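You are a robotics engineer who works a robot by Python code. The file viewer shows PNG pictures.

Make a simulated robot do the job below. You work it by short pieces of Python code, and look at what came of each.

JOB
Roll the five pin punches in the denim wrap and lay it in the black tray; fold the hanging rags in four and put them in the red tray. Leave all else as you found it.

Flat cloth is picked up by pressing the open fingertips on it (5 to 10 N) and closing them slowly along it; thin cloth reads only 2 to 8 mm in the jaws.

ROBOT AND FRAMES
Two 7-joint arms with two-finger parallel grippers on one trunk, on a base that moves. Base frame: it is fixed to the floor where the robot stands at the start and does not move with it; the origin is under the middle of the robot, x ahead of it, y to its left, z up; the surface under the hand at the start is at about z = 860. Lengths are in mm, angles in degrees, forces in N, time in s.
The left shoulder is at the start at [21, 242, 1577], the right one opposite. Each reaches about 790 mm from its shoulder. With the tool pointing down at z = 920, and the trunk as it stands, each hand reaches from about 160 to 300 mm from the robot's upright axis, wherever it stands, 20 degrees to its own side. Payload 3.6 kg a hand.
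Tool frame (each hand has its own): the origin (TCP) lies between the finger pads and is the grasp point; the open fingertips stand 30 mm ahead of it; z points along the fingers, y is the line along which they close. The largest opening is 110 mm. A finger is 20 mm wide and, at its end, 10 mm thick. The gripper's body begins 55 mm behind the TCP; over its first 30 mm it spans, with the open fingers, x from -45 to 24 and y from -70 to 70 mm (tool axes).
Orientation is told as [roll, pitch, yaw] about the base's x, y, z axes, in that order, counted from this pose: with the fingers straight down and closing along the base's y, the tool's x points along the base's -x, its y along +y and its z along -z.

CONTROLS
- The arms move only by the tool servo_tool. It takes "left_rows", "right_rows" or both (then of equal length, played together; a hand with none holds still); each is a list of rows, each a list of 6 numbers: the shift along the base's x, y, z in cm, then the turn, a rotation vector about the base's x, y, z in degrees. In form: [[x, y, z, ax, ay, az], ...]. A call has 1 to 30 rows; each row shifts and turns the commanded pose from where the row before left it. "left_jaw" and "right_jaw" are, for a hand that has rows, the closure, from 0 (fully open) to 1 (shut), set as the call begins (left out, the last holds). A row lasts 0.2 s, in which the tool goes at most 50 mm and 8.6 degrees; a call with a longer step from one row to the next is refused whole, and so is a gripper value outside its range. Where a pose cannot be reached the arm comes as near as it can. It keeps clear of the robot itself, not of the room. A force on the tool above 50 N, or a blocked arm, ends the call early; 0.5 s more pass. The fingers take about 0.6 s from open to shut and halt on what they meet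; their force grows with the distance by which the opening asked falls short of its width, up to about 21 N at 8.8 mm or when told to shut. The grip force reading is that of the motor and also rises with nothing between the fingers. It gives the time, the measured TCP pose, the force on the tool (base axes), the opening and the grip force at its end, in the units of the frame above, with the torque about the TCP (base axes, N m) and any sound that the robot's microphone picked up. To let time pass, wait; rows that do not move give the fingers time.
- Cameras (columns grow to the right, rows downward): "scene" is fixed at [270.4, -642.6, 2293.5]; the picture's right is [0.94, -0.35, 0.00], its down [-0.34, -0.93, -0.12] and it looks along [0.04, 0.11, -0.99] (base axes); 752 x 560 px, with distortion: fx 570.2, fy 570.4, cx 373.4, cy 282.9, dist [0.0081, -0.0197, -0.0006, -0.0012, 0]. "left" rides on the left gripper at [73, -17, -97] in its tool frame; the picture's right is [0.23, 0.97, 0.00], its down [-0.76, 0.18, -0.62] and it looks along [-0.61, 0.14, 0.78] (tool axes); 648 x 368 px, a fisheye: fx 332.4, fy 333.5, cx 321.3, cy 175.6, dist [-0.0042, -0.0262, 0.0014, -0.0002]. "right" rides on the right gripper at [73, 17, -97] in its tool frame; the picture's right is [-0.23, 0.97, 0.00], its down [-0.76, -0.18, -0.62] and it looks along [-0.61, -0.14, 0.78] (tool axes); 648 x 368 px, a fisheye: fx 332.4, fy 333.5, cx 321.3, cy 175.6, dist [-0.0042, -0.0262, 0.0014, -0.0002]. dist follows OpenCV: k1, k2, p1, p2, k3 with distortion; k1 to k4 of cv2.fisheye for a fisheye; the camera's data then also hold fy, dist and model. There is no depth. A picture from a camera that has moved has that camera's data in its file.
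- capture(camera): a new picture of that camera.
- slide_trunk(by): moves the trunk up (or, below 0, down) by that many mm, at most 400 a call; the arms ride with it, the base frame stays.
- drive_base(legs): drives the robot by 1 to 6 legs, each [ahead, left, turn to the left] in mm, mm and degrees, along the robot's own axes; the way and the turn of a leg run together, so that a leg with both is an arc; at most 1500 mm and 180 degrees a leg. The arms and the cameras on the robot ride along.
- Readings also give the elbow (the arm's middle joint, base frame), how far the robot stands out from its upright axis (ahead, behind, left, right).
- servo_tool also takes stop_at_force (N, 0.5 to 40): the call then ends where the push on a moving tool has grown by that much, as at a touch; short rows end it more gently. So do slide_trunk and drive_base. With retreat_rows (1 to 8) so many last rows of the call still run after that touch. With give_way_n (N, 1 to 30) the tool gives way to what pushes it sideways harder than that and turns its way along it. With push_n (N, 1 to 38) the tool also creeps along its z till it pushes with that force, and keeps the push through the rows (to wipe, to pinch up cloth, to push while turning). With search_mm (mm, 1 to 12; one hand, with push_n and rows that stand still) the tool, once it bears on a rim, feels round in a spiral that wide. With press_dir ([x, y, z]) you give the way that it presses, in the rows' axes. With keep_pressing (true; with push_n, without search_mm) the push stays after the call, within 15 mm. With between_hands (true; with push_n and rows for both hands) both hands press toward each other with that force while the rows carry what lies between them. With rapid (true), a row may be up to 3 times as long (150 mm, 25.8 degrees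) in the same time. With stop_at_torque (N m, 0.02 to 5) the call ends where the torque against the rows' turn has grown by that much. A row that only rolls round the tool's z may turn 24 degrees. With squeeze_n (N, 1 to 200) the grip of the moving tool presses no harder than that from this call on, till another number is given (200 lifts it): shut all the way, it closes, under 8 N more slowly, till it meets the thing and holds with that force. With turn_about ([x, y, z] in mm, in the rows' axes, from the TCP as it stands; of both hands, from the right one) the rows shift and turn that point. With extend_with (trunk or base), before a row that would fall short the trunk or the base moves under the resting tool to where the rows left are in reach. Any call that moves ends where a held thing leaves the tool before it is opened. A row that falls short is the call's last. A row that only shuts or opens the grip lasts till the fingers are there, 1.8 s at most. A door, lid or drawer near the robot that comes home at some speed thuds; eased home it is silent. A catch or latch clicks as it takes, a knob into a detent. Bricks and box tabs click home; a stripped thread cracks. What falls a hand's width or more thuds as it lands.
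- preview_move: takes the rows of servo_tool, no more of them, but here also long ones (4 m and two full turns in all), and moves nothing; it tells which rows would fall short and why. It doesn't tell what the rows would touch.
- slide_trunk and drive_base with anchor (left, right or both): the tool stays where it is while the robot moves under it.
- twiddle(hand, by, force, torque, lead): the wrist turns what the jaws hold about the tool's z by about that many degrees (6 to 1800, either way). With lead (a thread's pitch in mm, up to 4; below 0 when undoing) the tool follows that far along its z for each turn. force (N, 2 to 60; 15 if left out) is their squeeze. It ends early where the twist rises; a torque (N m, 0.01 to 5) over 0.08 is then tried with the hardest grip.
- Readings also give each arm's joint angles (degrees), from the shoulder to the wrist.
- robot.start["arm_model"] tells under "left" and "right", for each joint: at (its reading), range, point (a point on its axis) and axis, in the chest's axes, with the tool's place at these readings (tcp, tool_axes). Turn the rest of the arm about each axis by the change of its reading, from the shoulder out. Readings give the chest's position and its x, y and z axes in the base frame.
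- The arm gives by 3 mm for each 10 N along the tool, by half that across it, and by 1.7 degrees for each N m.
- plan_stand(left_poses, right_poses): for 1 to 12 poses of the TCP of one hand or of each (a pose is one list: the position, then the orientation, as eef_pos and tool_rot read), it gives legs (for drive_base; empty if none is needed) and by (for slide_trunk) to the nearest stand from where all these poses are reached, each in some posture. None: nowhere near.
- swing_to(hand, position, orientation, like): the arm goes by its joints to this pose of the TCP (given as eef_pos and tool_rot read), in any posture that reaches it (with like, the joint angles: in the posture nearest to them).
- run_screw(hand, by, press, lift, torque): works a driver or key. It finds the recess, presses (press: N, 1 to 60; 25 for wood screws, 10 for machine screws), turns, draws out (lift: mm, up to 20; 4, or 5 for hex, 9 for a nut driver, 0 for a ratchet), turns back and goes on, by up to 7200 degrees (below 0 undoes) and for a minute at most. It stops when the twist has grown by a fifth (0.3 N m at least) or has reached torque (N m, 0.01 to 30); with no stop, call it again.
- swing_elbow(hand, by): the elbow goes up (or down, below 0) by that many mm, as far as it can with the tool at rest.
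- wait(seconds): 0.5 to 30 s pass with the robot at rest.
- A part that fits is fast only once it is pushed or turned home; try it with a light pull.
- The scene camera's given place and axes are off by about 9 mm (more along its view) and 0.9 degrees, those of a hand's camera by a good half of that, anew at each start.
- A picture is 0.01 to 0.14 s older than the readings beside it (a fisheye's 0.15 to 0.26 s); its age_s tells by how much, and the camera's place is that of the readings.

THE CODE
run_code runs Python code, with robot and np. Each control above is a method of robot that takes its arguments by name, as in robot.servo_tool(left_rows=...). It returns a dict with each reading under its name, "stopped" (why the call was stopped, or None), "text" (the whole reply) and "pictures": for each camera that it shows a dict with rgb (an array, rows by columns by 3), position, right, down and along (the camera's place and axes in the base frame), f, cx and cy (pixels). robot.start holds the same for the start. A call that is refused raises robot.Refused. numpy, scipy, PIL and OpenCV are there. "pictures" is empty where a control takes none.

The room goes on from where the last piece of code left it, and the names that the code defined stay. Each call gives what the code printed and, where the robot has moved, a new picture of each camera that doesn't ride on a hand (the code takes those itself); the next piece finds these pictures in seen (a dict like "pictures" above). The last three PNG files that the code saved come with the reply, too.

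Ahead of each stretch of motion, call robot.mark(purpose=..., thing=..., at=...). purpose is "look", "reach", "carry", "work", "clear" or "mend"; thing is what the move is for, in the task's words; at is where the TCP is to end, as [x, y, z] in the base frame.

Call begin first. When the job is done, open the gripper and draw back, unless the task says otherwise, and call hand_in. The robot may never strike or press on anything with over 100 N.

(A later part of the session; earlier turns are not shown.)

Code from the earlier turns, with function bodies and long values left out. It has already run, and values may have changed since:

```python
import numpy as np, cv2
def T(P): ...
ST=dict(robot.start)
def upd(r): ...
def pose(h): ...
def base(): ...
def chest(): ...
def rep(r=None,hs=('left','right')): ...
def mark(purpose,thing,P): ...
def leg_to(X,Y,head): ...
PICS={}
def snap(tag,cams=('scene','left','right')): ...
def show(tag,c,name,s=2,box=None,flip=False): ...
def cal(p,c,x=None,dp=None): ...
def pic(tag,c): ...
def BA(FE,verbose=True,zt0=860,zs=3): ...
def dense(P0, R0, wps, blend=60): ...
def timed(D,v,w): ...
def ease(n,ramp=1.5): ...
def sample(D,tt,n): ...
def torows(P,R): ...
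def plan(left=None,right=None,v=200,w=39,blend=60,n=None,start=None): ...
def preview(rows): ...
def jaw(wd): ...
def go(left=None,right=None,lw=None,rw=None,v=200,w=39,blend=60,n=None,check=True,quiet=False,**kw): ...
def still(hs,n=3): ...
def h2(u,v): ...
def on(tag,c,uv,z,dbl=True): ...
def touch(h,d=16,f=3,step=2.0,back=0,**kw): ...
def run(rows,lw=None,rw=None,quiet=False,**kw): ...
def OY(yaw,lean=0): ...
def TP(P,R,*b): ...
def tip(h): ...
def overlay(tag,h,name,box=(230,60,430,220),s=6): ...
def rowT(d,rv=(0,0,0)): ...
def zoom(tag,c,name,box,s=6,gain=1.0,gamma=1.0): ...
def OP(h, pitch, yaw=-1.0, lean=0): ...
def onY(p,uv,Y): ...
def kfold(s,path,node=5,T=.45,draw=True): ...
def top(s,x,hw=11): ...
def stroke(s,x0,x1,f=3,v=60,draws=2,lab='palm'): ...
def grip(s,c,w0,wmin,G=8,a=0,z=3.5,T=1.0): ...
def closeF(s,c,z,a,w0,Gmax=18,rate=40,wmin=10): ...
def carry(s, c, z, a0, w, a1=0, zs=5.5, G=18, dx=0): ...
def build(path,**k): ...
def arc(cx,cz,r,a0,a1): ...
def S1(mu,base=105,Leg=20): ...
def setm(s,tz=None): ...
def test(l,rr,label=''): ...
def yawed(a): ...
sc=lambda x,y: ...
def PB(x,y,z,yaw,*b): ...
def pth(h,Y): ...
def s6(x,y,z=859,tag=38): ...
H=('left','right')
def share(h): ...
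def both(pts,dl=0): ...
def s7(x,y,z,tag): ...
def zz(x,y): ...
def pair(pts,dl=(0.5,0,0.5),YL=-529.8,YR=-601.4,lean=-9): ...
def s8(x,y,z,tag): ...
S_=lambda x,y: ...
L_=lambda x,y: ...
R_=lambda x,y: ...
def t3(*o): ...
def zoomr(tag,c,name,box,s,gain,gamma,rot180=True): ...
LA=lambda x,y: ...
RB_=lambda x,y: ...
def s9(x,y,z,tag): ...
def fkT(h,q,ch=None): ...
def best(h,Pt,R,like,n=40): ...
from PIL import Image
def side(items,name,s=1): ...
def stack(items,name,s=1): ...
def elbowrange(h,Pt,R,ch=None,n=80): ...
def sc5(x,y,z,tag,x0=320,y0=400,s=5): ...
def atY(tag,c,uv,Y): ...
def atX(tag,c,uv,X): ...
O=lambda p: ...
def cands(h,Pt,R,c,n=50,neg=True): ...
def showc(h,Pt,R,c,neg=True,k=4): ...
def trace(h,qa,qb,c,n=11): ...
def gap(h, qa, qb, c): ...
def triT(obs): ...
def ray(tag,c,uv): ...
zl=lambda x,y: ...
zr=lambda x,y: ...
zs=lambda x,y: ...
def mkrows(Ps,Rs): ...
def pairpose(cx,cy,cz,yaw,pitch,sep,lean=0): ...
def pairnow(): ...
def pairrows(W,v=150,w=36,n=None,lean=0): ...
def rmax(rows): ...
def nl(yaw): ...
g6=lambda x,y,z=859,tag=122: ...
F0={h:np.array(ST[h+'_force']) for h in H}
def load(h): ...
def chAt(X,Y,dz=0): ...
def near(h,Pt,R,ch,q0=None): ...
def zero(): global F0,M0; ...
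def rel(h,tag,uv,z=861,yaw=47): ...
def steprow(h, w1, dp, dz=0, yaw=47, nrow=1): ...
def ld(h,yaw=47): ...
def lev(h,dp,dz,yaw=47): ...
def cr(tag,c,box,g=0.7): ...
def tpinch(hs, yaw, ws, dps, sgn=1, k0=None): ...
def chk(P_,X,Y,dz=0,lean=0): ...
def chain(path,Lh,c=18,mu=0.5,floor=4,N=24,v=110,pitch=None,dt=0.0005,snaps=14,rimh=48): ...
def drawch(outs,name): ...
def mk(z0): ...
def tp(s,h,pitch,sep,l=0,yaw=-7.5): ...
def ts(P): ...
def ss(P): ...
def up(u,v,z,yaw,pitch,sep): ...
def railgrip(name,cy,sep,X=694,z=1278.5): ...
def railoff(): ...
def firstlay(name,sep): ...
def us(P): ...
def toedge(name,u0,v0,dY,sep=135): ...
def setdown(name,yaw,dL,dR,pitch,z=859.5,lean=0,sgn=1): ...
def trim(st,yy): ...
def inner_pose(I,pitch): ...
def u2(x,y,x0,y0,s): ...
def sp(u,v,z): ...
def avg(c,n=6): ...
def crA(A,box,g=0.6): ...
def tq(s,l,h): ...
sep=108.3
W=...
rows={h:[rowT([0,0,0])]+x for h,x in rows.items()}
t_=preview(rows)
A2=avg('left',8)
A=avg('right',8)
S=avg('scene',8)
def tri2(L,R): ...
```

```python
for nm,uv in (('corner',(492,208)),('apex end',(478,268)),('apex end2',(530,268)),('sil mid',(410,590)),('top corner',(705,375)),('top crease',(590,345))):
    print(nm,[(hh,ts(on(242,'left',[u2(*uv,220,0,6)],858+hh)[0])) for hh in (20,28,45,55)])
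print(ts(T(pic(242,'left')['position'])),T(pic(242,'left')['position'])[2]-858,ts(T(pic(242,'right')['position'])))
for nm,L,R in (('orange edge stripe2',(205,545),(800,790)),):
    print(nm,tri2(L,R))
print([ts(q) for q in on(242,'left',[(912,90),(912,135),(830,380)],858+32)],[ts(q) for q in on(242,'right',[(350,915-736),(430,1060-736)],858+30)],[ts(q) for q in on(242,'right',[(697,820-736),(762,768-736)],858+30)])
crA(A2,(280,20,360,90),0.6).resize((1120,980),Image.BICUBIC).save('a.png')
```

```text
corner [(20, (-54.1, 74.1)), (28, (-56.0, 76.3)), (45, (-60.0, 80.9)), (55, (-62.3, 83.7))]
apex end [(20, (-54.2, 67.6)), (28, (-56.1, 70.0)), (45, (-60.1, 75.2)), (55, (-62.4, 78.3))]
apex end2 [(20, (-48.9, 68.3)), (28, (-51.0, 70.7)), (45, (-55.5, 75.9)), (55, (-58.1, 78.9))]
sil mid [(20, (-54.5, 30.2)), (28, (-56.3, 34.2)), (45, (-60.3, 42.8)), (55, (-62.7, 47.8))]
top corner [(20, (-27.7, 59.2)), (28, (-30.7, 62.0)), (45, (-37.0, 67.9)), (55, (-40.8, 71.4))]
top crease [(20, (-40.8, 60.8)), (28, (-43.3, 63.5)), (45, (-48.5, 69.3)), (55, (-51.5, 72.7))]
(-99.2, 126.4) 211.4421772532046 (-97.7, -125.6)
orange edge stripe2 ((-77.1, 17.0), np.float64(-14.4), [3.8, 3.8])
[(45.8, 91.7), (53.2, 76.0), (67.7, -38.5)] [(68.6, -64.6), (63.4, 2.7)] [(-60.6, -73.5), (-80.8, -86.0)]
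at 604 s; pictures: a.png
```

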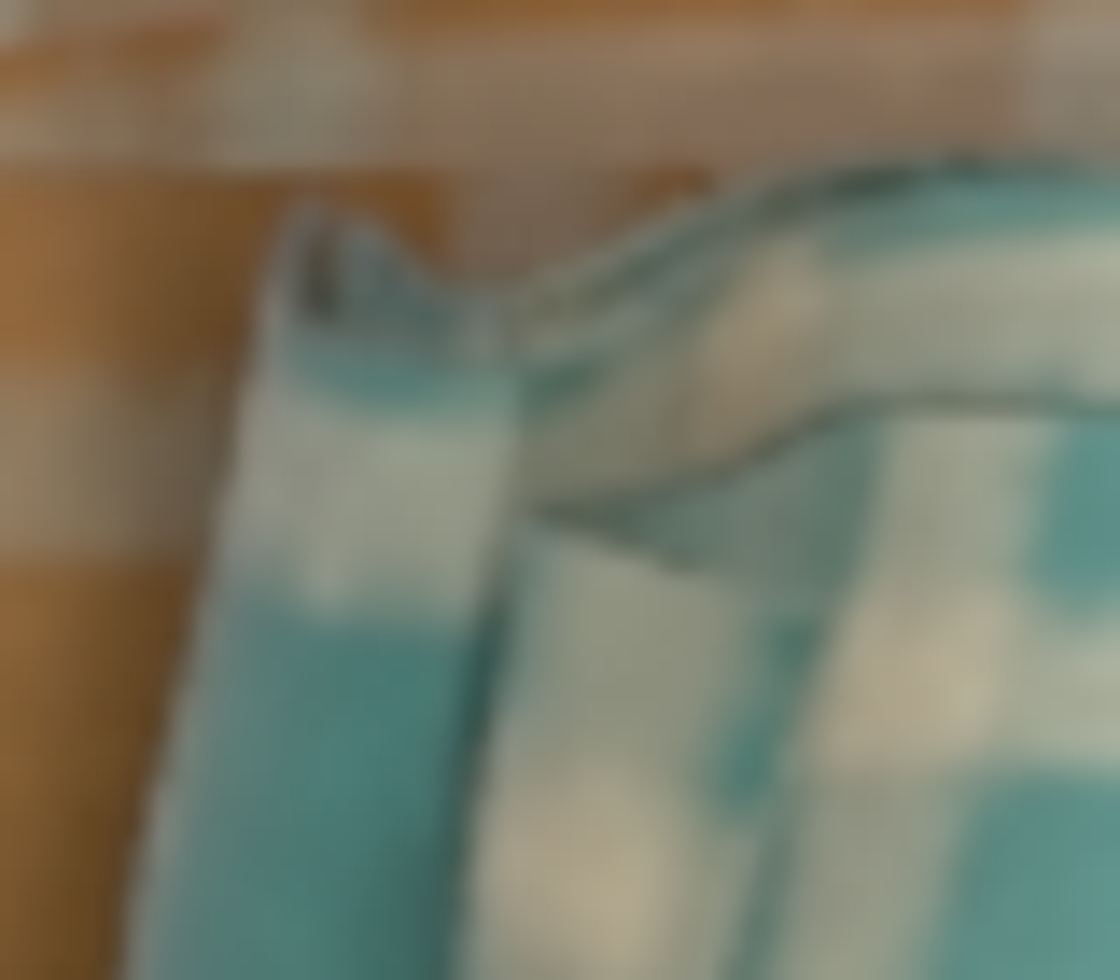

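```python
mark('work','teal rag',np.array(tp(-49,56,0,0,12)[:3]))
rows=pairrows([tp(-49,63,-5,72,12)],v=50,w=20,n=7,lean=-13); t_=preview(rows); print(rmax(rows),t_)
if 'every row' in t_:
    r=run(rows,lw=0,rw=0); zero()
    r=run({h:[rowT([0,0,-5])]*6+[rowT([0,0,-2.5])]*5 for h in H},stop_at_force=4)
    print(r['stopped'],[(ts(tip(h)),round(tip(h)[2]-858,1),T(np.array(ST[h+'_force'])-F0[h])) for h in H])
    snap(243); stack([cr(243,'left',(160,10,480,240),0.6),cr(243,'right',(160,20,480,240),0.6)],'a.png',3.5)
```

```text
{'left': (7, 5, np.float64(3.7)), 'right': (7, 6, np.float64(3.5))} every row is in reach
NOTE ['stops so far: 1']
left: P[ 412.9 -244.9  950. ] z[0.06, -0.24, -0.97] y[0.99, -0.13, 0.09] w=0.0 gf=15.2 F[-0.2  0.2  0. ] q[59, 33, -83, 110, 85, -88, 3] el[305, 72, 1158]
right: P[ 402.  -329.3  950.2] z[0.12, 0.21, -0.97] y[-0.99, 0.13, -0.09] w=0.0 gf=15.0 F[0.1 0.  0.3] q[65, 23, -92, 108, 81, -88, 30] el[335, -652, 1170]
t 605.7 base [  32.  -317.7   -0.4] chest [  53.6 -314.7 1313.1]
NOTE ['stops so far: 1']
left: P[ 412.9 -245.2  908.2] z[0.06, -0.24, -0.97] y[0.99, -0.13, 0.09] w=0.0 gf=14.9 F[-0.5 -0.6  3.1] q[54, 32, -84, 104, 79, -83, -2] el[295, 65, 1138]
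right: P[ 401.7 -329.7  908.5] z[0.12, 0.21, -0.97] y[-0.99, 0.13, -0.09] w=0.0 gf=15.4 F[-0.5 -0.1  2.1] q[60, 22, -93, 102, 75, -83, 25] el[323, -647, 1148]
t 608.2 base [  32.  -317.7   -0.4] chest [  53.3 -314.8 1313.1]
None [((-49.0, 47.7), np.float64(21.1), array([-0.3, -0.8,  3.1])), ((-49.0, -24.2), np.float64(21.4), array([-0.6, -0.1,  1.8]))]
at 608 s; pictures: scene, a.png
```

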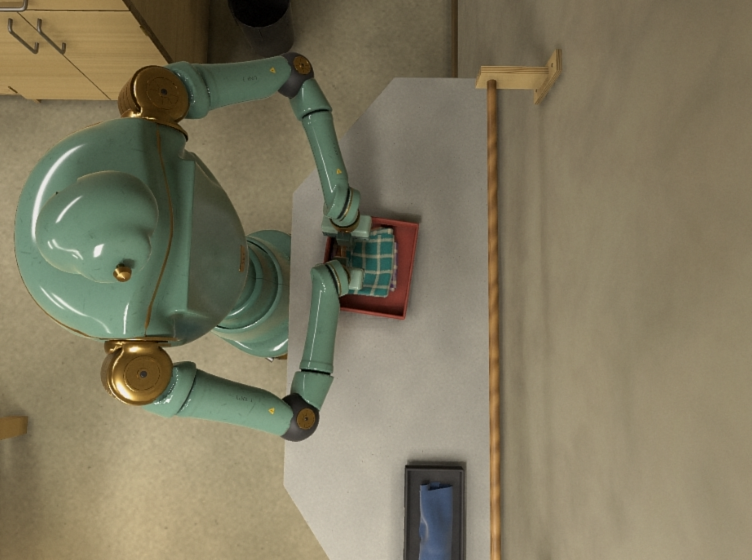

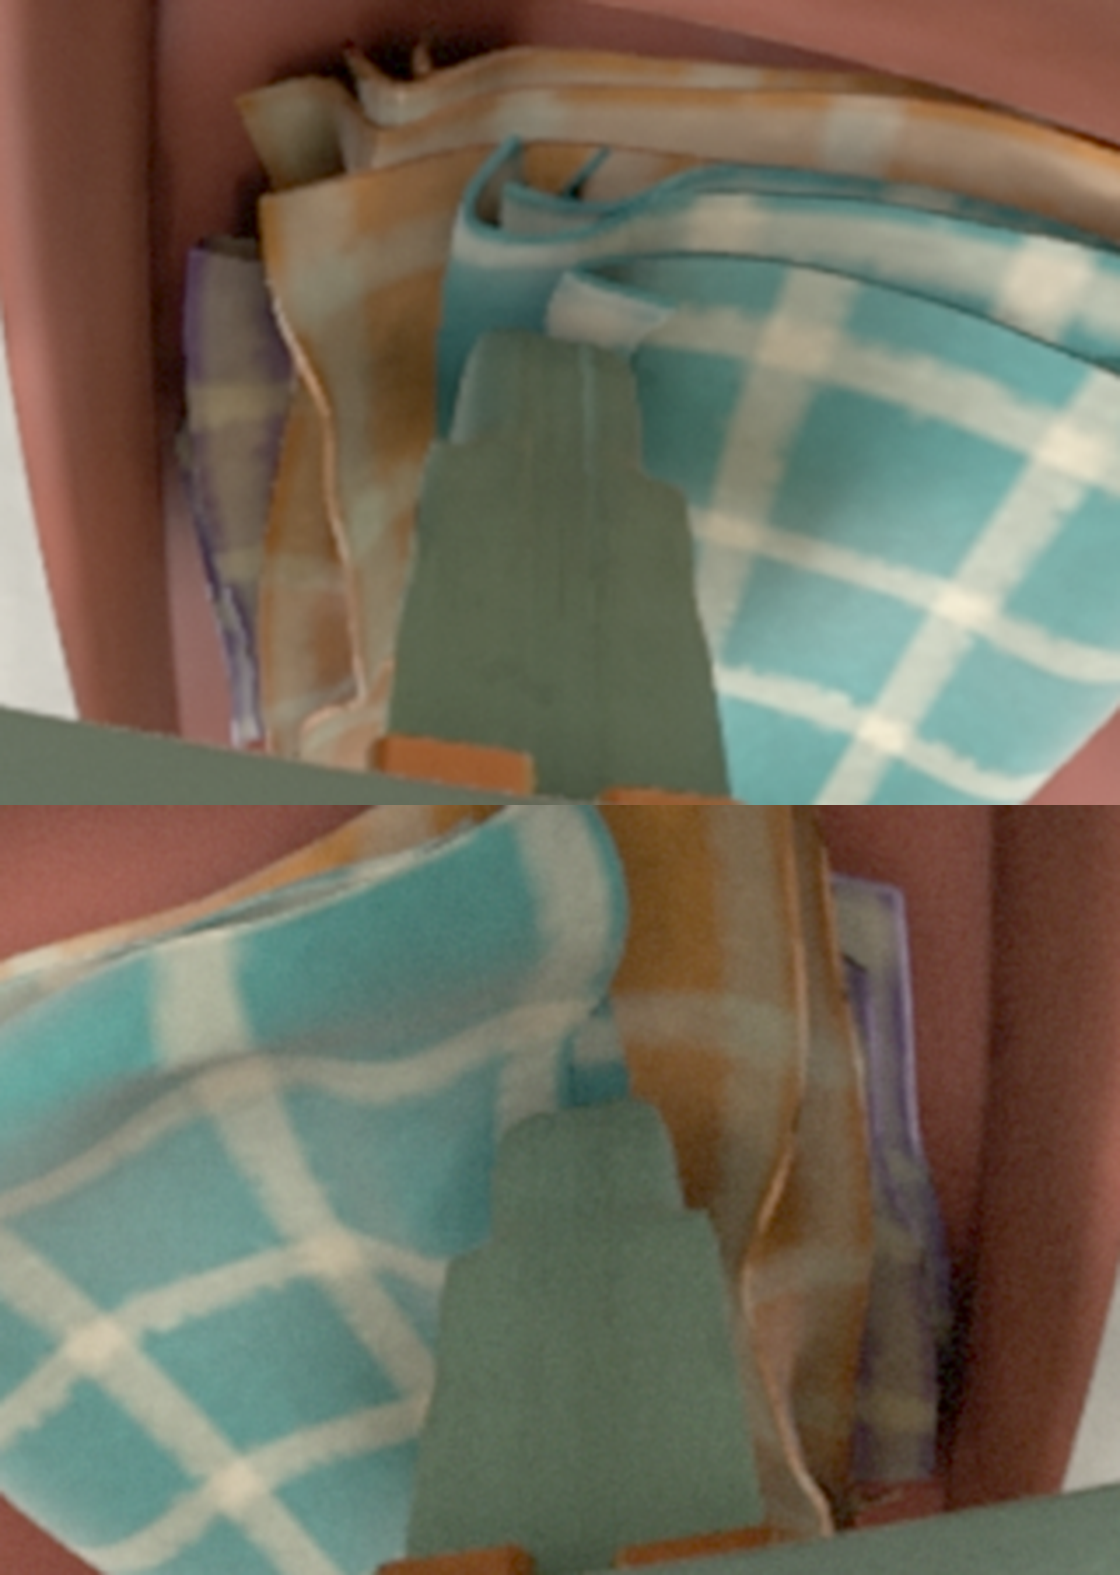

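```python
mark('clear','teal rag',np.array(tp(-55,125,0,0,12)[:3]))
r=run({h:[rowT([0,0,6]),rowT([0,0,14]),rowT([0,0,20])] for h in H},quiet=True)
rows=pairrows([tp(-58,100,-6,110,8)],v=90,w=20,lean=-8); t_=preview(rows); print(rmax(rows),t_)
r=run(rows,lw=70,rw=70)
snap(244); stack([pic(244,'left')['rgb'],pic(244,'right')['rgb']],'a.png',2)
A2=avg('left',6); A=avg('right',6); side([crA(A2,(220,0,400,240),0.6),crA(A,(250,0,430,240),0.55)],'b.png',5)
```

```text
NOTE ['stops so far: 1']
{'left': (4, 15, np.float64(2.8)), 'right': (4, 16, np.float64(2.5))} every row is in reach
NOTE ['stops so far: 1']
left: P[ 405.8 -231.8  987.8] z[0.08, -0.15, -0.98] y[0.99, -0.13, 0.11] w=70.0 gf=0.1 F[-0.1  0.1  0.3] q[65, 34, -85, 116, 91, -97, 13] el[319, 77, 1186]
right: P[ 389.6 -348.4  987.3] z[0.12, 0.13, -0.98] y[-0.99, 0.13, -0.1] w=70.3 gf=0.0 F[-0.1  0.2  0.2] q[71, 24, -93, 115, 88, -96, 38] el[345, -660, 1200]
t 610.4 base [  32.  -317.7   -0.4] chest [  53.5 -314.7 1313.1]
at 610 s; pictures: scene, a.png, b.png
```

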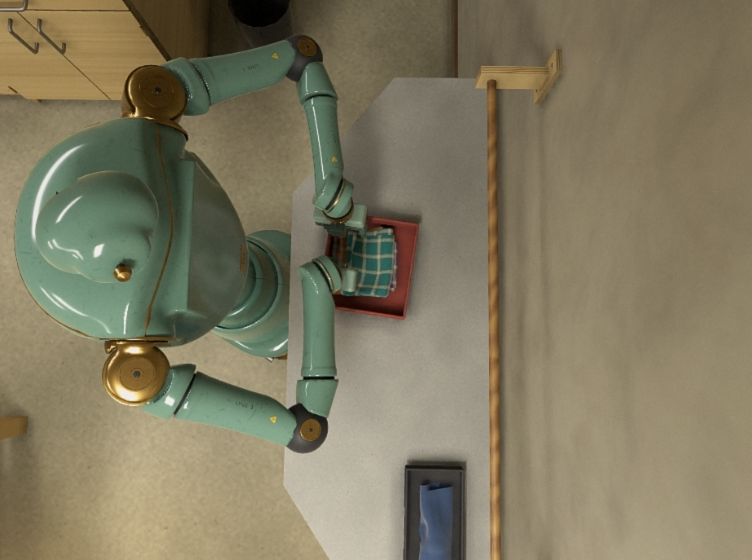

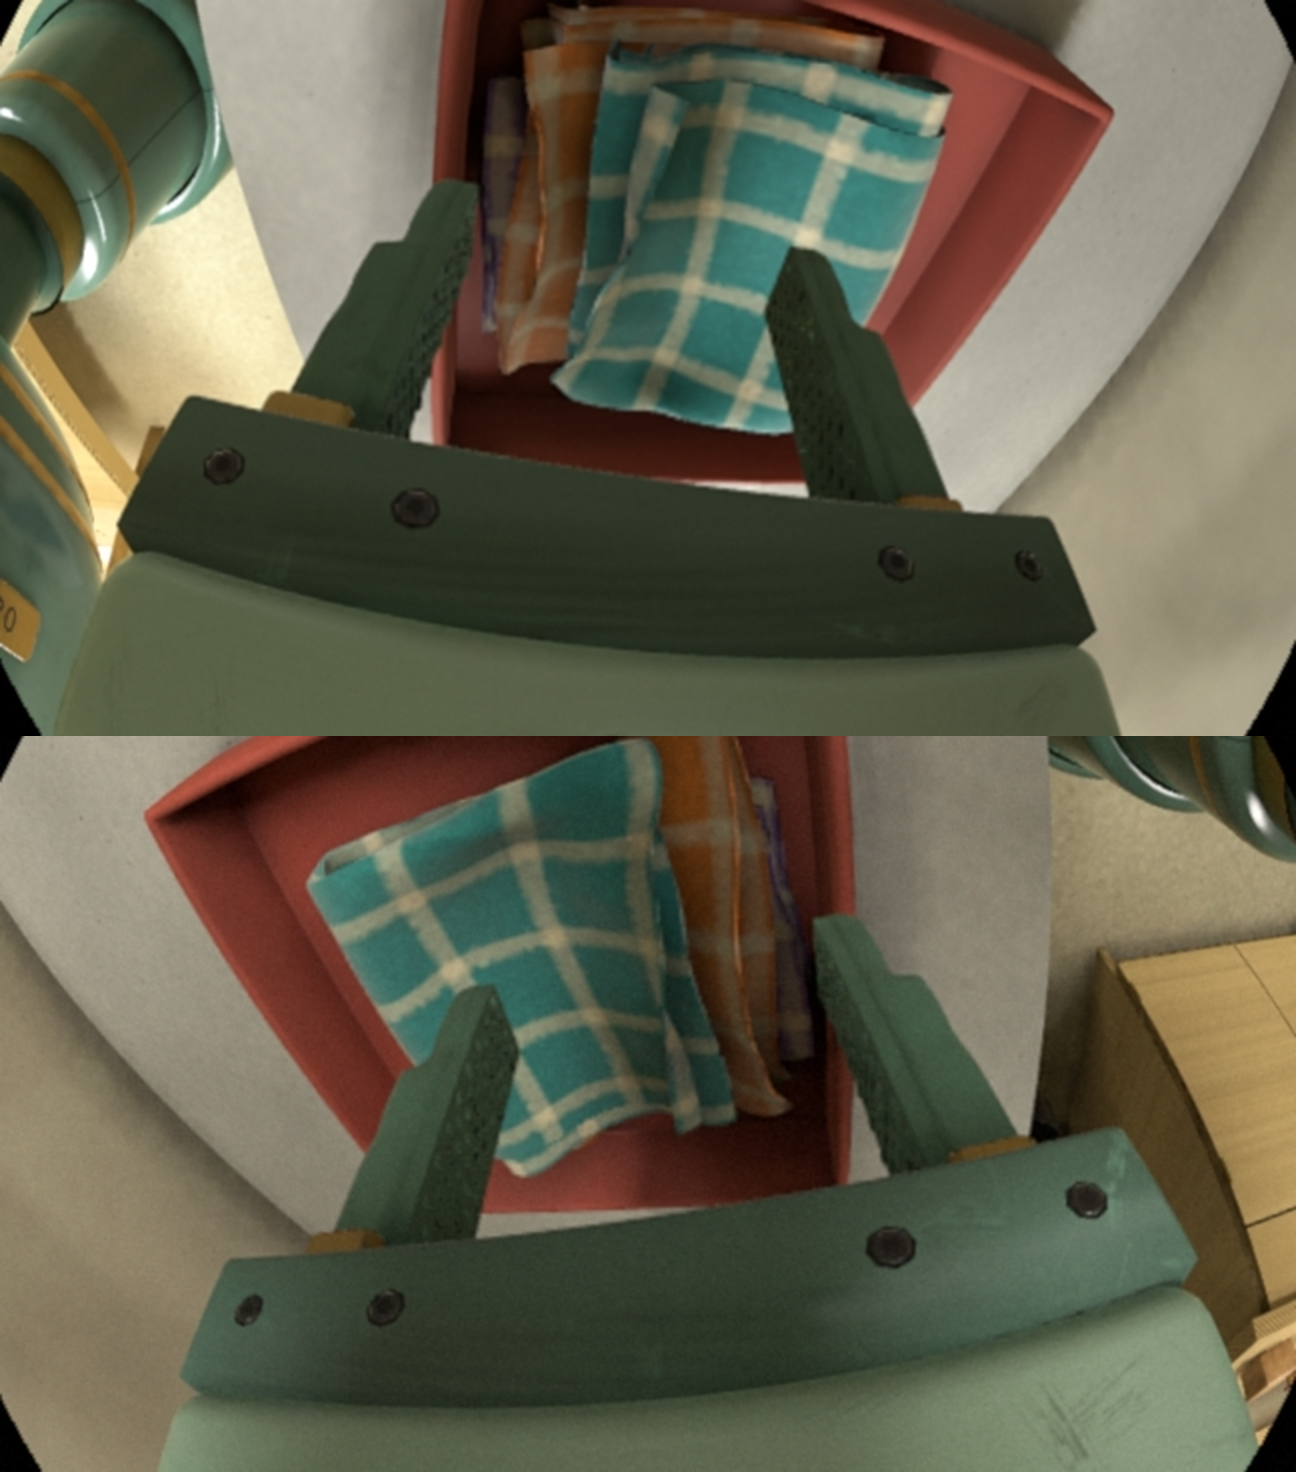

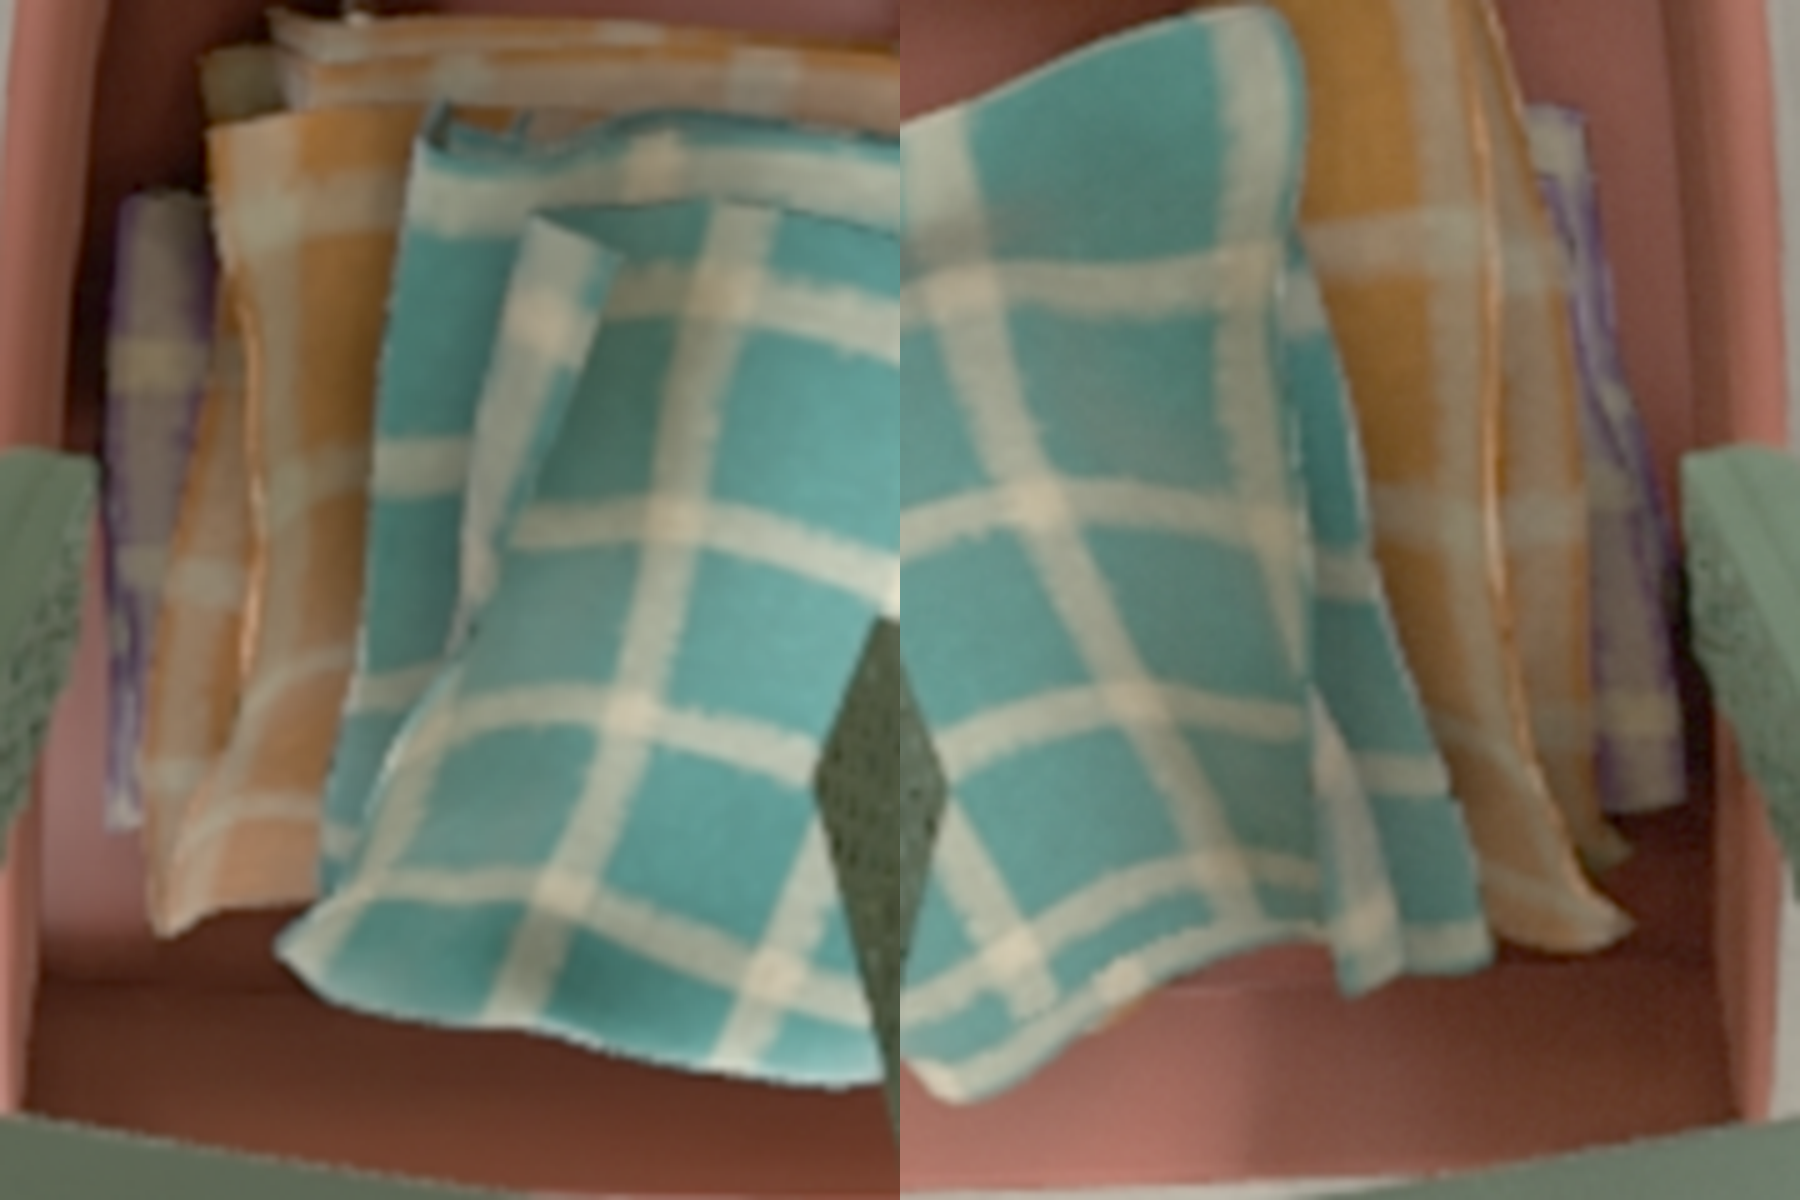

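```python
def tri3(L,R):
    P,e=triT([(244,'left',u2(*L,220,0,5)),(244,'right',u2(R[0]-900,R[1],250,0,5))]); return ts(P),round(P[2]-858,1),e
for nm,L,R in (('rim1',(540,320),(1365,925)),('top corner',(622,260),(1350,995)),('third2',(420,462),(1405,778)),('third corner',(418,140),(1492,962)),('body2',(678,520),(1140,712)),('body3',(630,712),(1040,500)),('body4',(562,890),(965,290)),('fold corner',(278,942),(1285,20)),('orange corner',(212,130),(1632,922))):
    print(nm,tri3(L,R))
zoom(244,'scene','a.png',(395,455,480,560),s=10,gamma=0.6)
print(ST['stands out'],base())
```

```text
rim1 ((-43.6, 58.0), np.float64(40.6), [0.4, 0.4])
top corner ((-38.1, 70.1), np.float64(45.0), [0.7, 0.7])
third2 ((-53.6, 31.9), np.float64(35.6), [0.2, 0.2])
third corner ((-61.9, 76.6), np.float64(35.1), [0.5, 0.5])
body2 ((-13.8, 21.8), np.float64(25.2), [0.5, 0.5])
body3 ((-9.7, -17.6), np.float64(23.0), [0.5, 0.5])
body4 ((-12.4, -54.6), np.float64(28.9), [0.4, 0.4])
fold corner ((-58.9, -79.8), np.float64(24.9), [0.5, 0.5])
orange corner ((-85.8, 73.2), np.float64(32.3), [0.4, 0.4])
[430.0, 320.0, 460.0, 400.0] (np.float64(31.99240942914208), np.float64(-317.7390371655931), -0.3999999999999986)
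at 610 s; pictures: a.png
```

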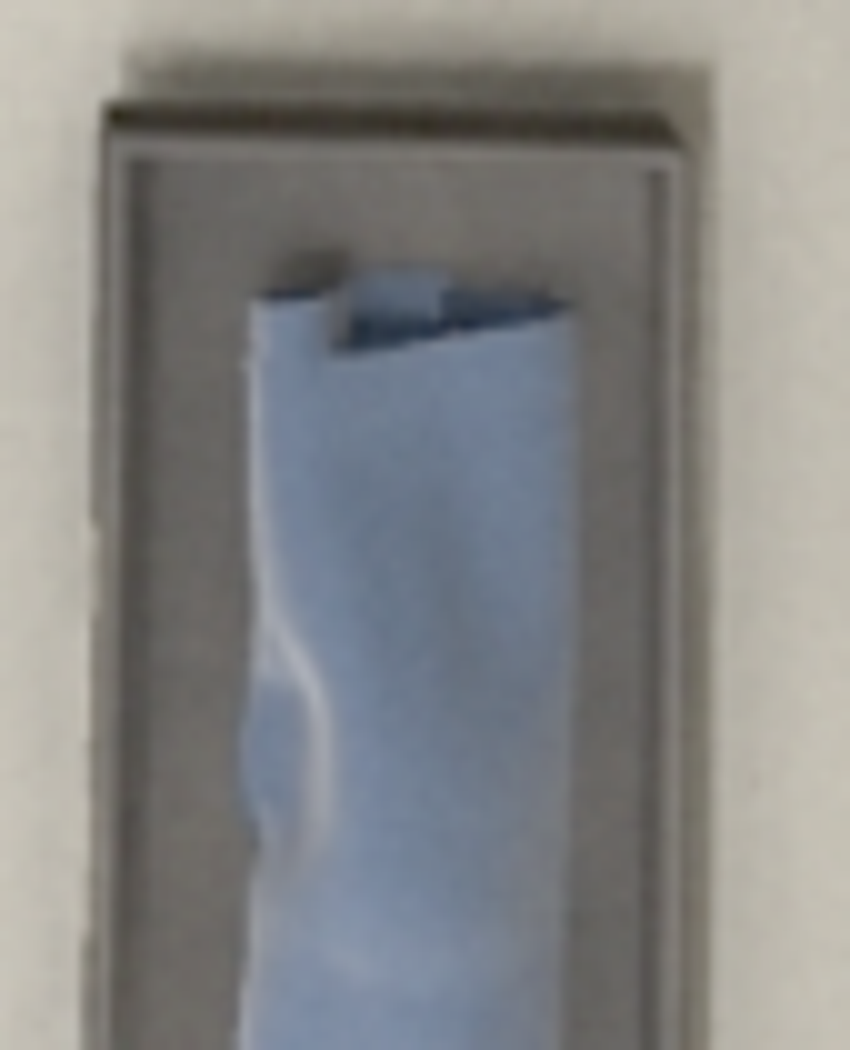

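```python
b=base(); mark('clear','teal rag',(330,b[1],1110))
rows=pairrows([(375,b[1]+10,1020,-4,-9,190),(335,b[1],1080,0,-14,380)],v=130,w=25,lean=-6); t_=preview(rows); print(rmax(rows),t_)
if 'every row' in t_:
    r=run(rows,lw=110,rw=110); snap(245)
    S=avg('scene',8); crA(S,(310,200,430,330),0.65).resize((1080,1170),Image.BICUBIC).save('a.png')
    k0=[k for k in PICS if k[1]=='scene'][0]; print(k0)
    side([robot.start['pictures']['scene']['rgb'],PICS[245,'scene']['rgb']],'b.png',1.2)
```

```text
{'left': (7, 42, np.float64(2.2)), 'right': (7, 45, np.float64(2.2))} left hand would fall short: row 6, 7 (row 6: joint 4 at its end (1 is at the shoulder); short by 21.0 mm and 1.0 degrees; the last pose is in reach with the trunk moved by 100.0 mm; with extend_with the robot looks for a place from which the rows are in reach)
right hand would fall short: row 6, 7 (row 6: joint 4 at its end (1 is at the shoulder); short by 30.0 mm and 2.0 degrees; the last pose is in reach with the trunk moved by 100.0 mm; with extend_with the robot looks for a place from which the rows are in reach)
at 610 s; pictures: scene
```

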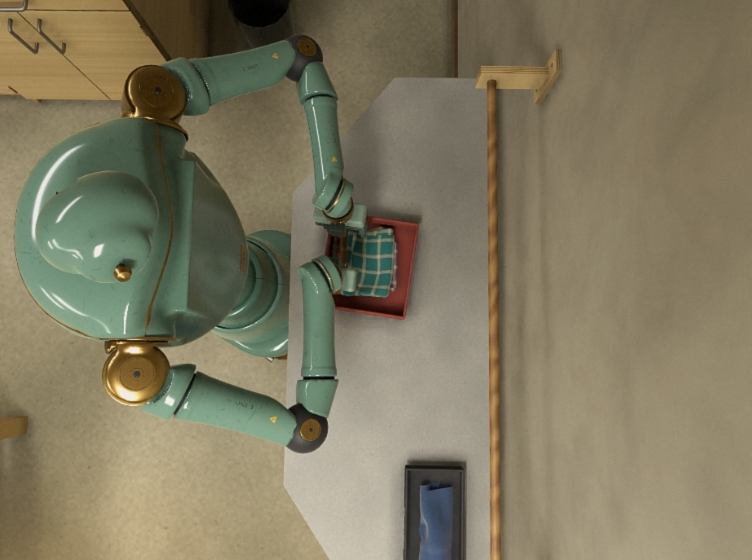

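```python
b=base(); mark('clear','teal rag',(385,b[1],1080))
rows=pairrows([(392,b[1]+10,1010,-4,-9,200),(390,b[1],1050,0,-14,400)],v=120,w=25,n=8,lean=-6); t_=preview(rows); print(rmax(rows),t_)
if 'every row' in t_:
    r=run(rows,lw=110,rw=110); snap(245)
    S=avg('scene',8); crA(S,(310,200,430,330),0.65).resize((1080,1170),Image.BICUBIC).save('a.png')
    side([robot.start['pictures']['scene']['rgb'],PICS[245,'scene']['rgb']],'b.png',1.2)
```

```text
{'left': (8, 38, np.float64(2.3)), 'right': (8, 44, np.float64(2.3))} every row is in reach
NOTE ['stops so far: 1']
left: P[ 383.1 -113.5 1078.7] z[0.24, -0.1, -0.97] y[0.97, -0.0, 0.24] w=109.9 gf=0.1 F[ 0.  -0.1 -0.2] q[74, 60, -81, 138, 97, -100, 18] el[248, 182, 1257]
right: P[ 383.  -521.2 1078.7] z[0.24, 0.11, -0.96] y[-0.97, -0.0, -0.24] w=109.9 gf=0.0 F[-0.   0.4  0. ] q[80, 61, -87, 138, 96, -95, 16] el[244, -816, 1273]
t 612.5 base [  32.1 -317.7   -0.4] chest [  54.  -314.6 1313. ]
at 612 s; pictures: scene, a.png, b.png
```

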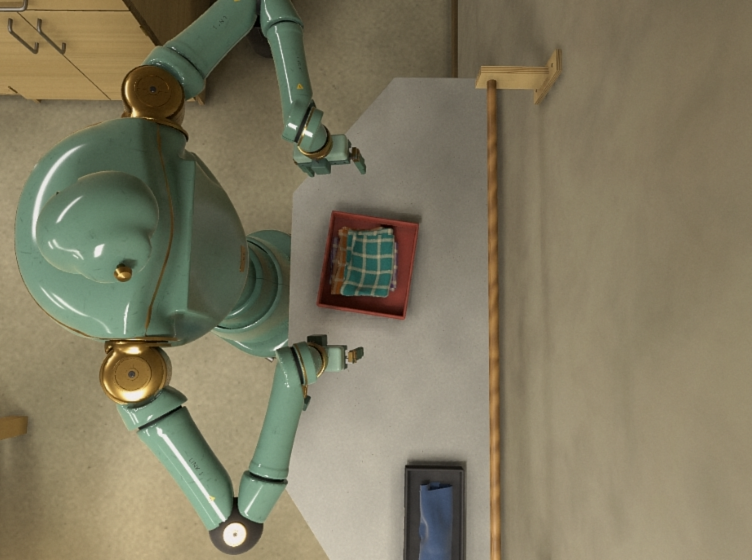

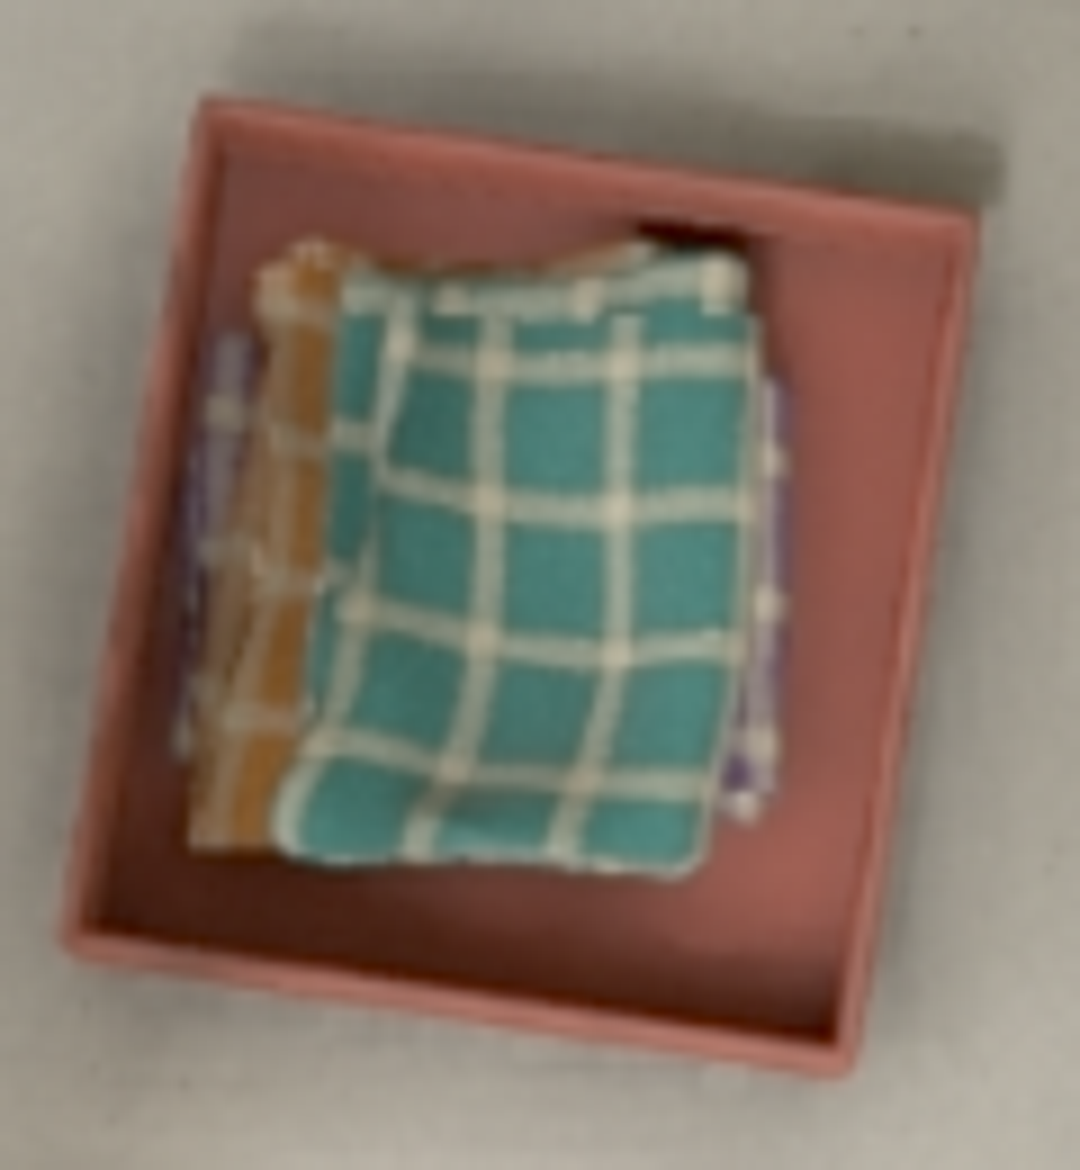

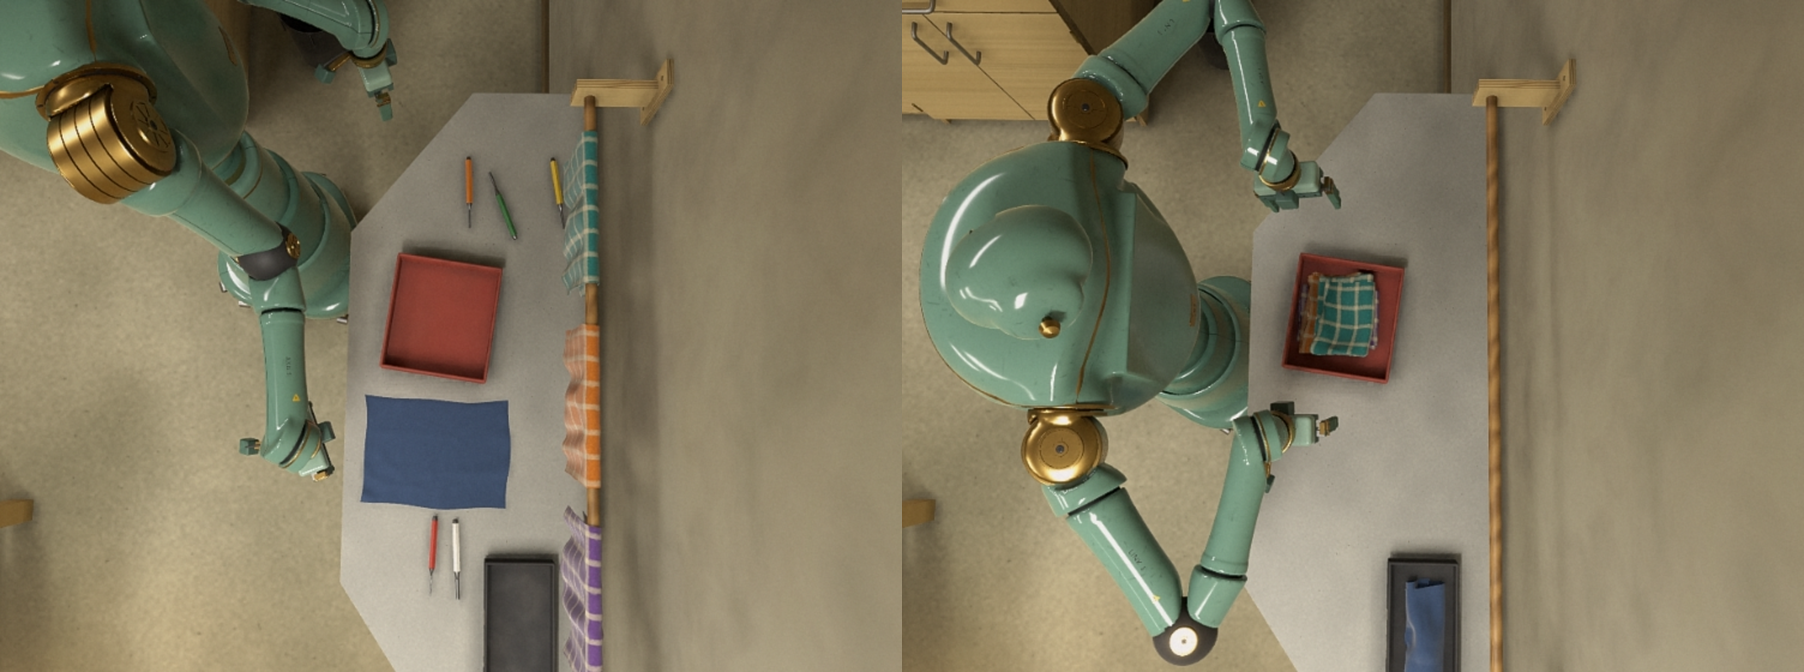

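```python
ks=sorted(k[0] for k in PICS if isinstance(k[0],int) and k[1]=='left')
info=[(k,T(PICS[k,'left']['st']['left_eef_pos']).round(0).tolist()) for k in ks if 105<=k<=122]; print(info)
stack([np.hstack([pic(114,'left')['rgb'],pic(114,'right')['rgb']]),np.hstack([pic(120,'left')['rgb'],pic(120,'right')['rgb']]),np.hstack([pic(245,'left')['rgb'],pic(245,'right')['rgb']])],'a.png',1.3)
```

```text
[(105, [420.0, -694.0, 952.0]), (106, [420.0, -694.0, 952.0]), (107, [421.0, -694.0, 952.0]), (108, [421.0, -694.0, 952.0]), (109, [421.0, -694.0, 952.0]), (110, [421.0, -694.0, 952.0]), (111, [421.0, -694.0, 952.0]), (112, [420.0, -694.0, 952.0]), (113, [420.0, -694.0, 952.0]), (114, [560.0, -625.0, 1276.0]), (115, [561.0, -625.0, 1276.0]), (116, [662.0, -688.0, 1277.0]), (117, [662.0, -687.0, 1276.0]), (118, [639.0, -687.0, 1278.0]), (119, [640.0, -688.0, 1277.0]), (120, [467.0, -485.0, 1067.0]), (121, [354.0, -638.0, 896.0]), (122, [344.0, -651.0, 919.0])]
at 612 s; pictures: a.png
```

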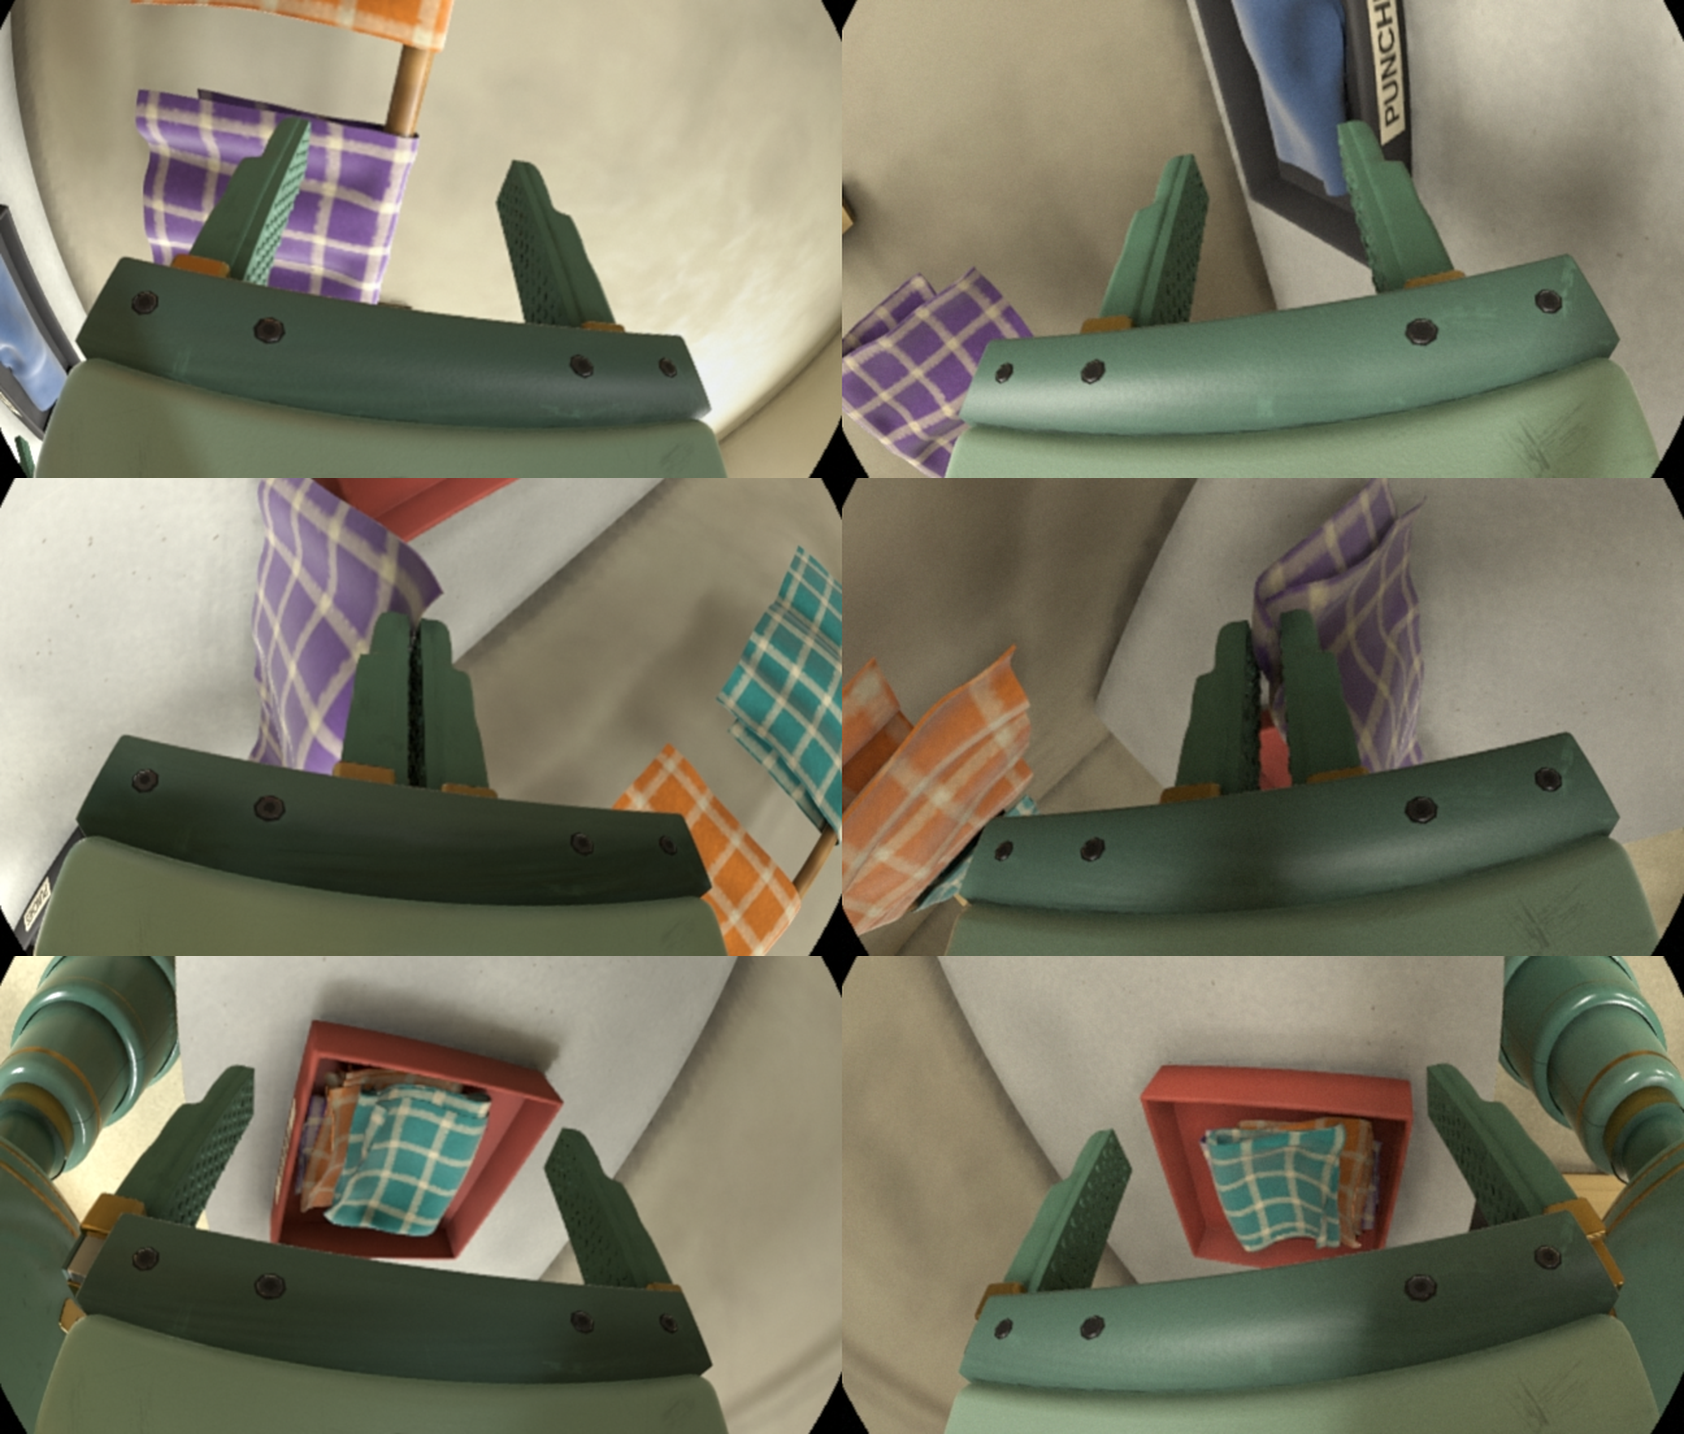

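```python
A=avg('right',8); A2=avg('left',8)
side([crA(A,(255,105,425,245),0.6),crA(A2,(215,70,395,225),0.6)],'a.png',5)
print(ST['t'],[(ST[h+'_gripper_width'],T(ST[h+'_force'])) for h in H])
```

```text
612.5 [(109.9, array([ 0. , -0.1, -0.2])), (109.9, array([-0. ,  0.4,  0. ]))]
at 612 s; pictures: a.png
```

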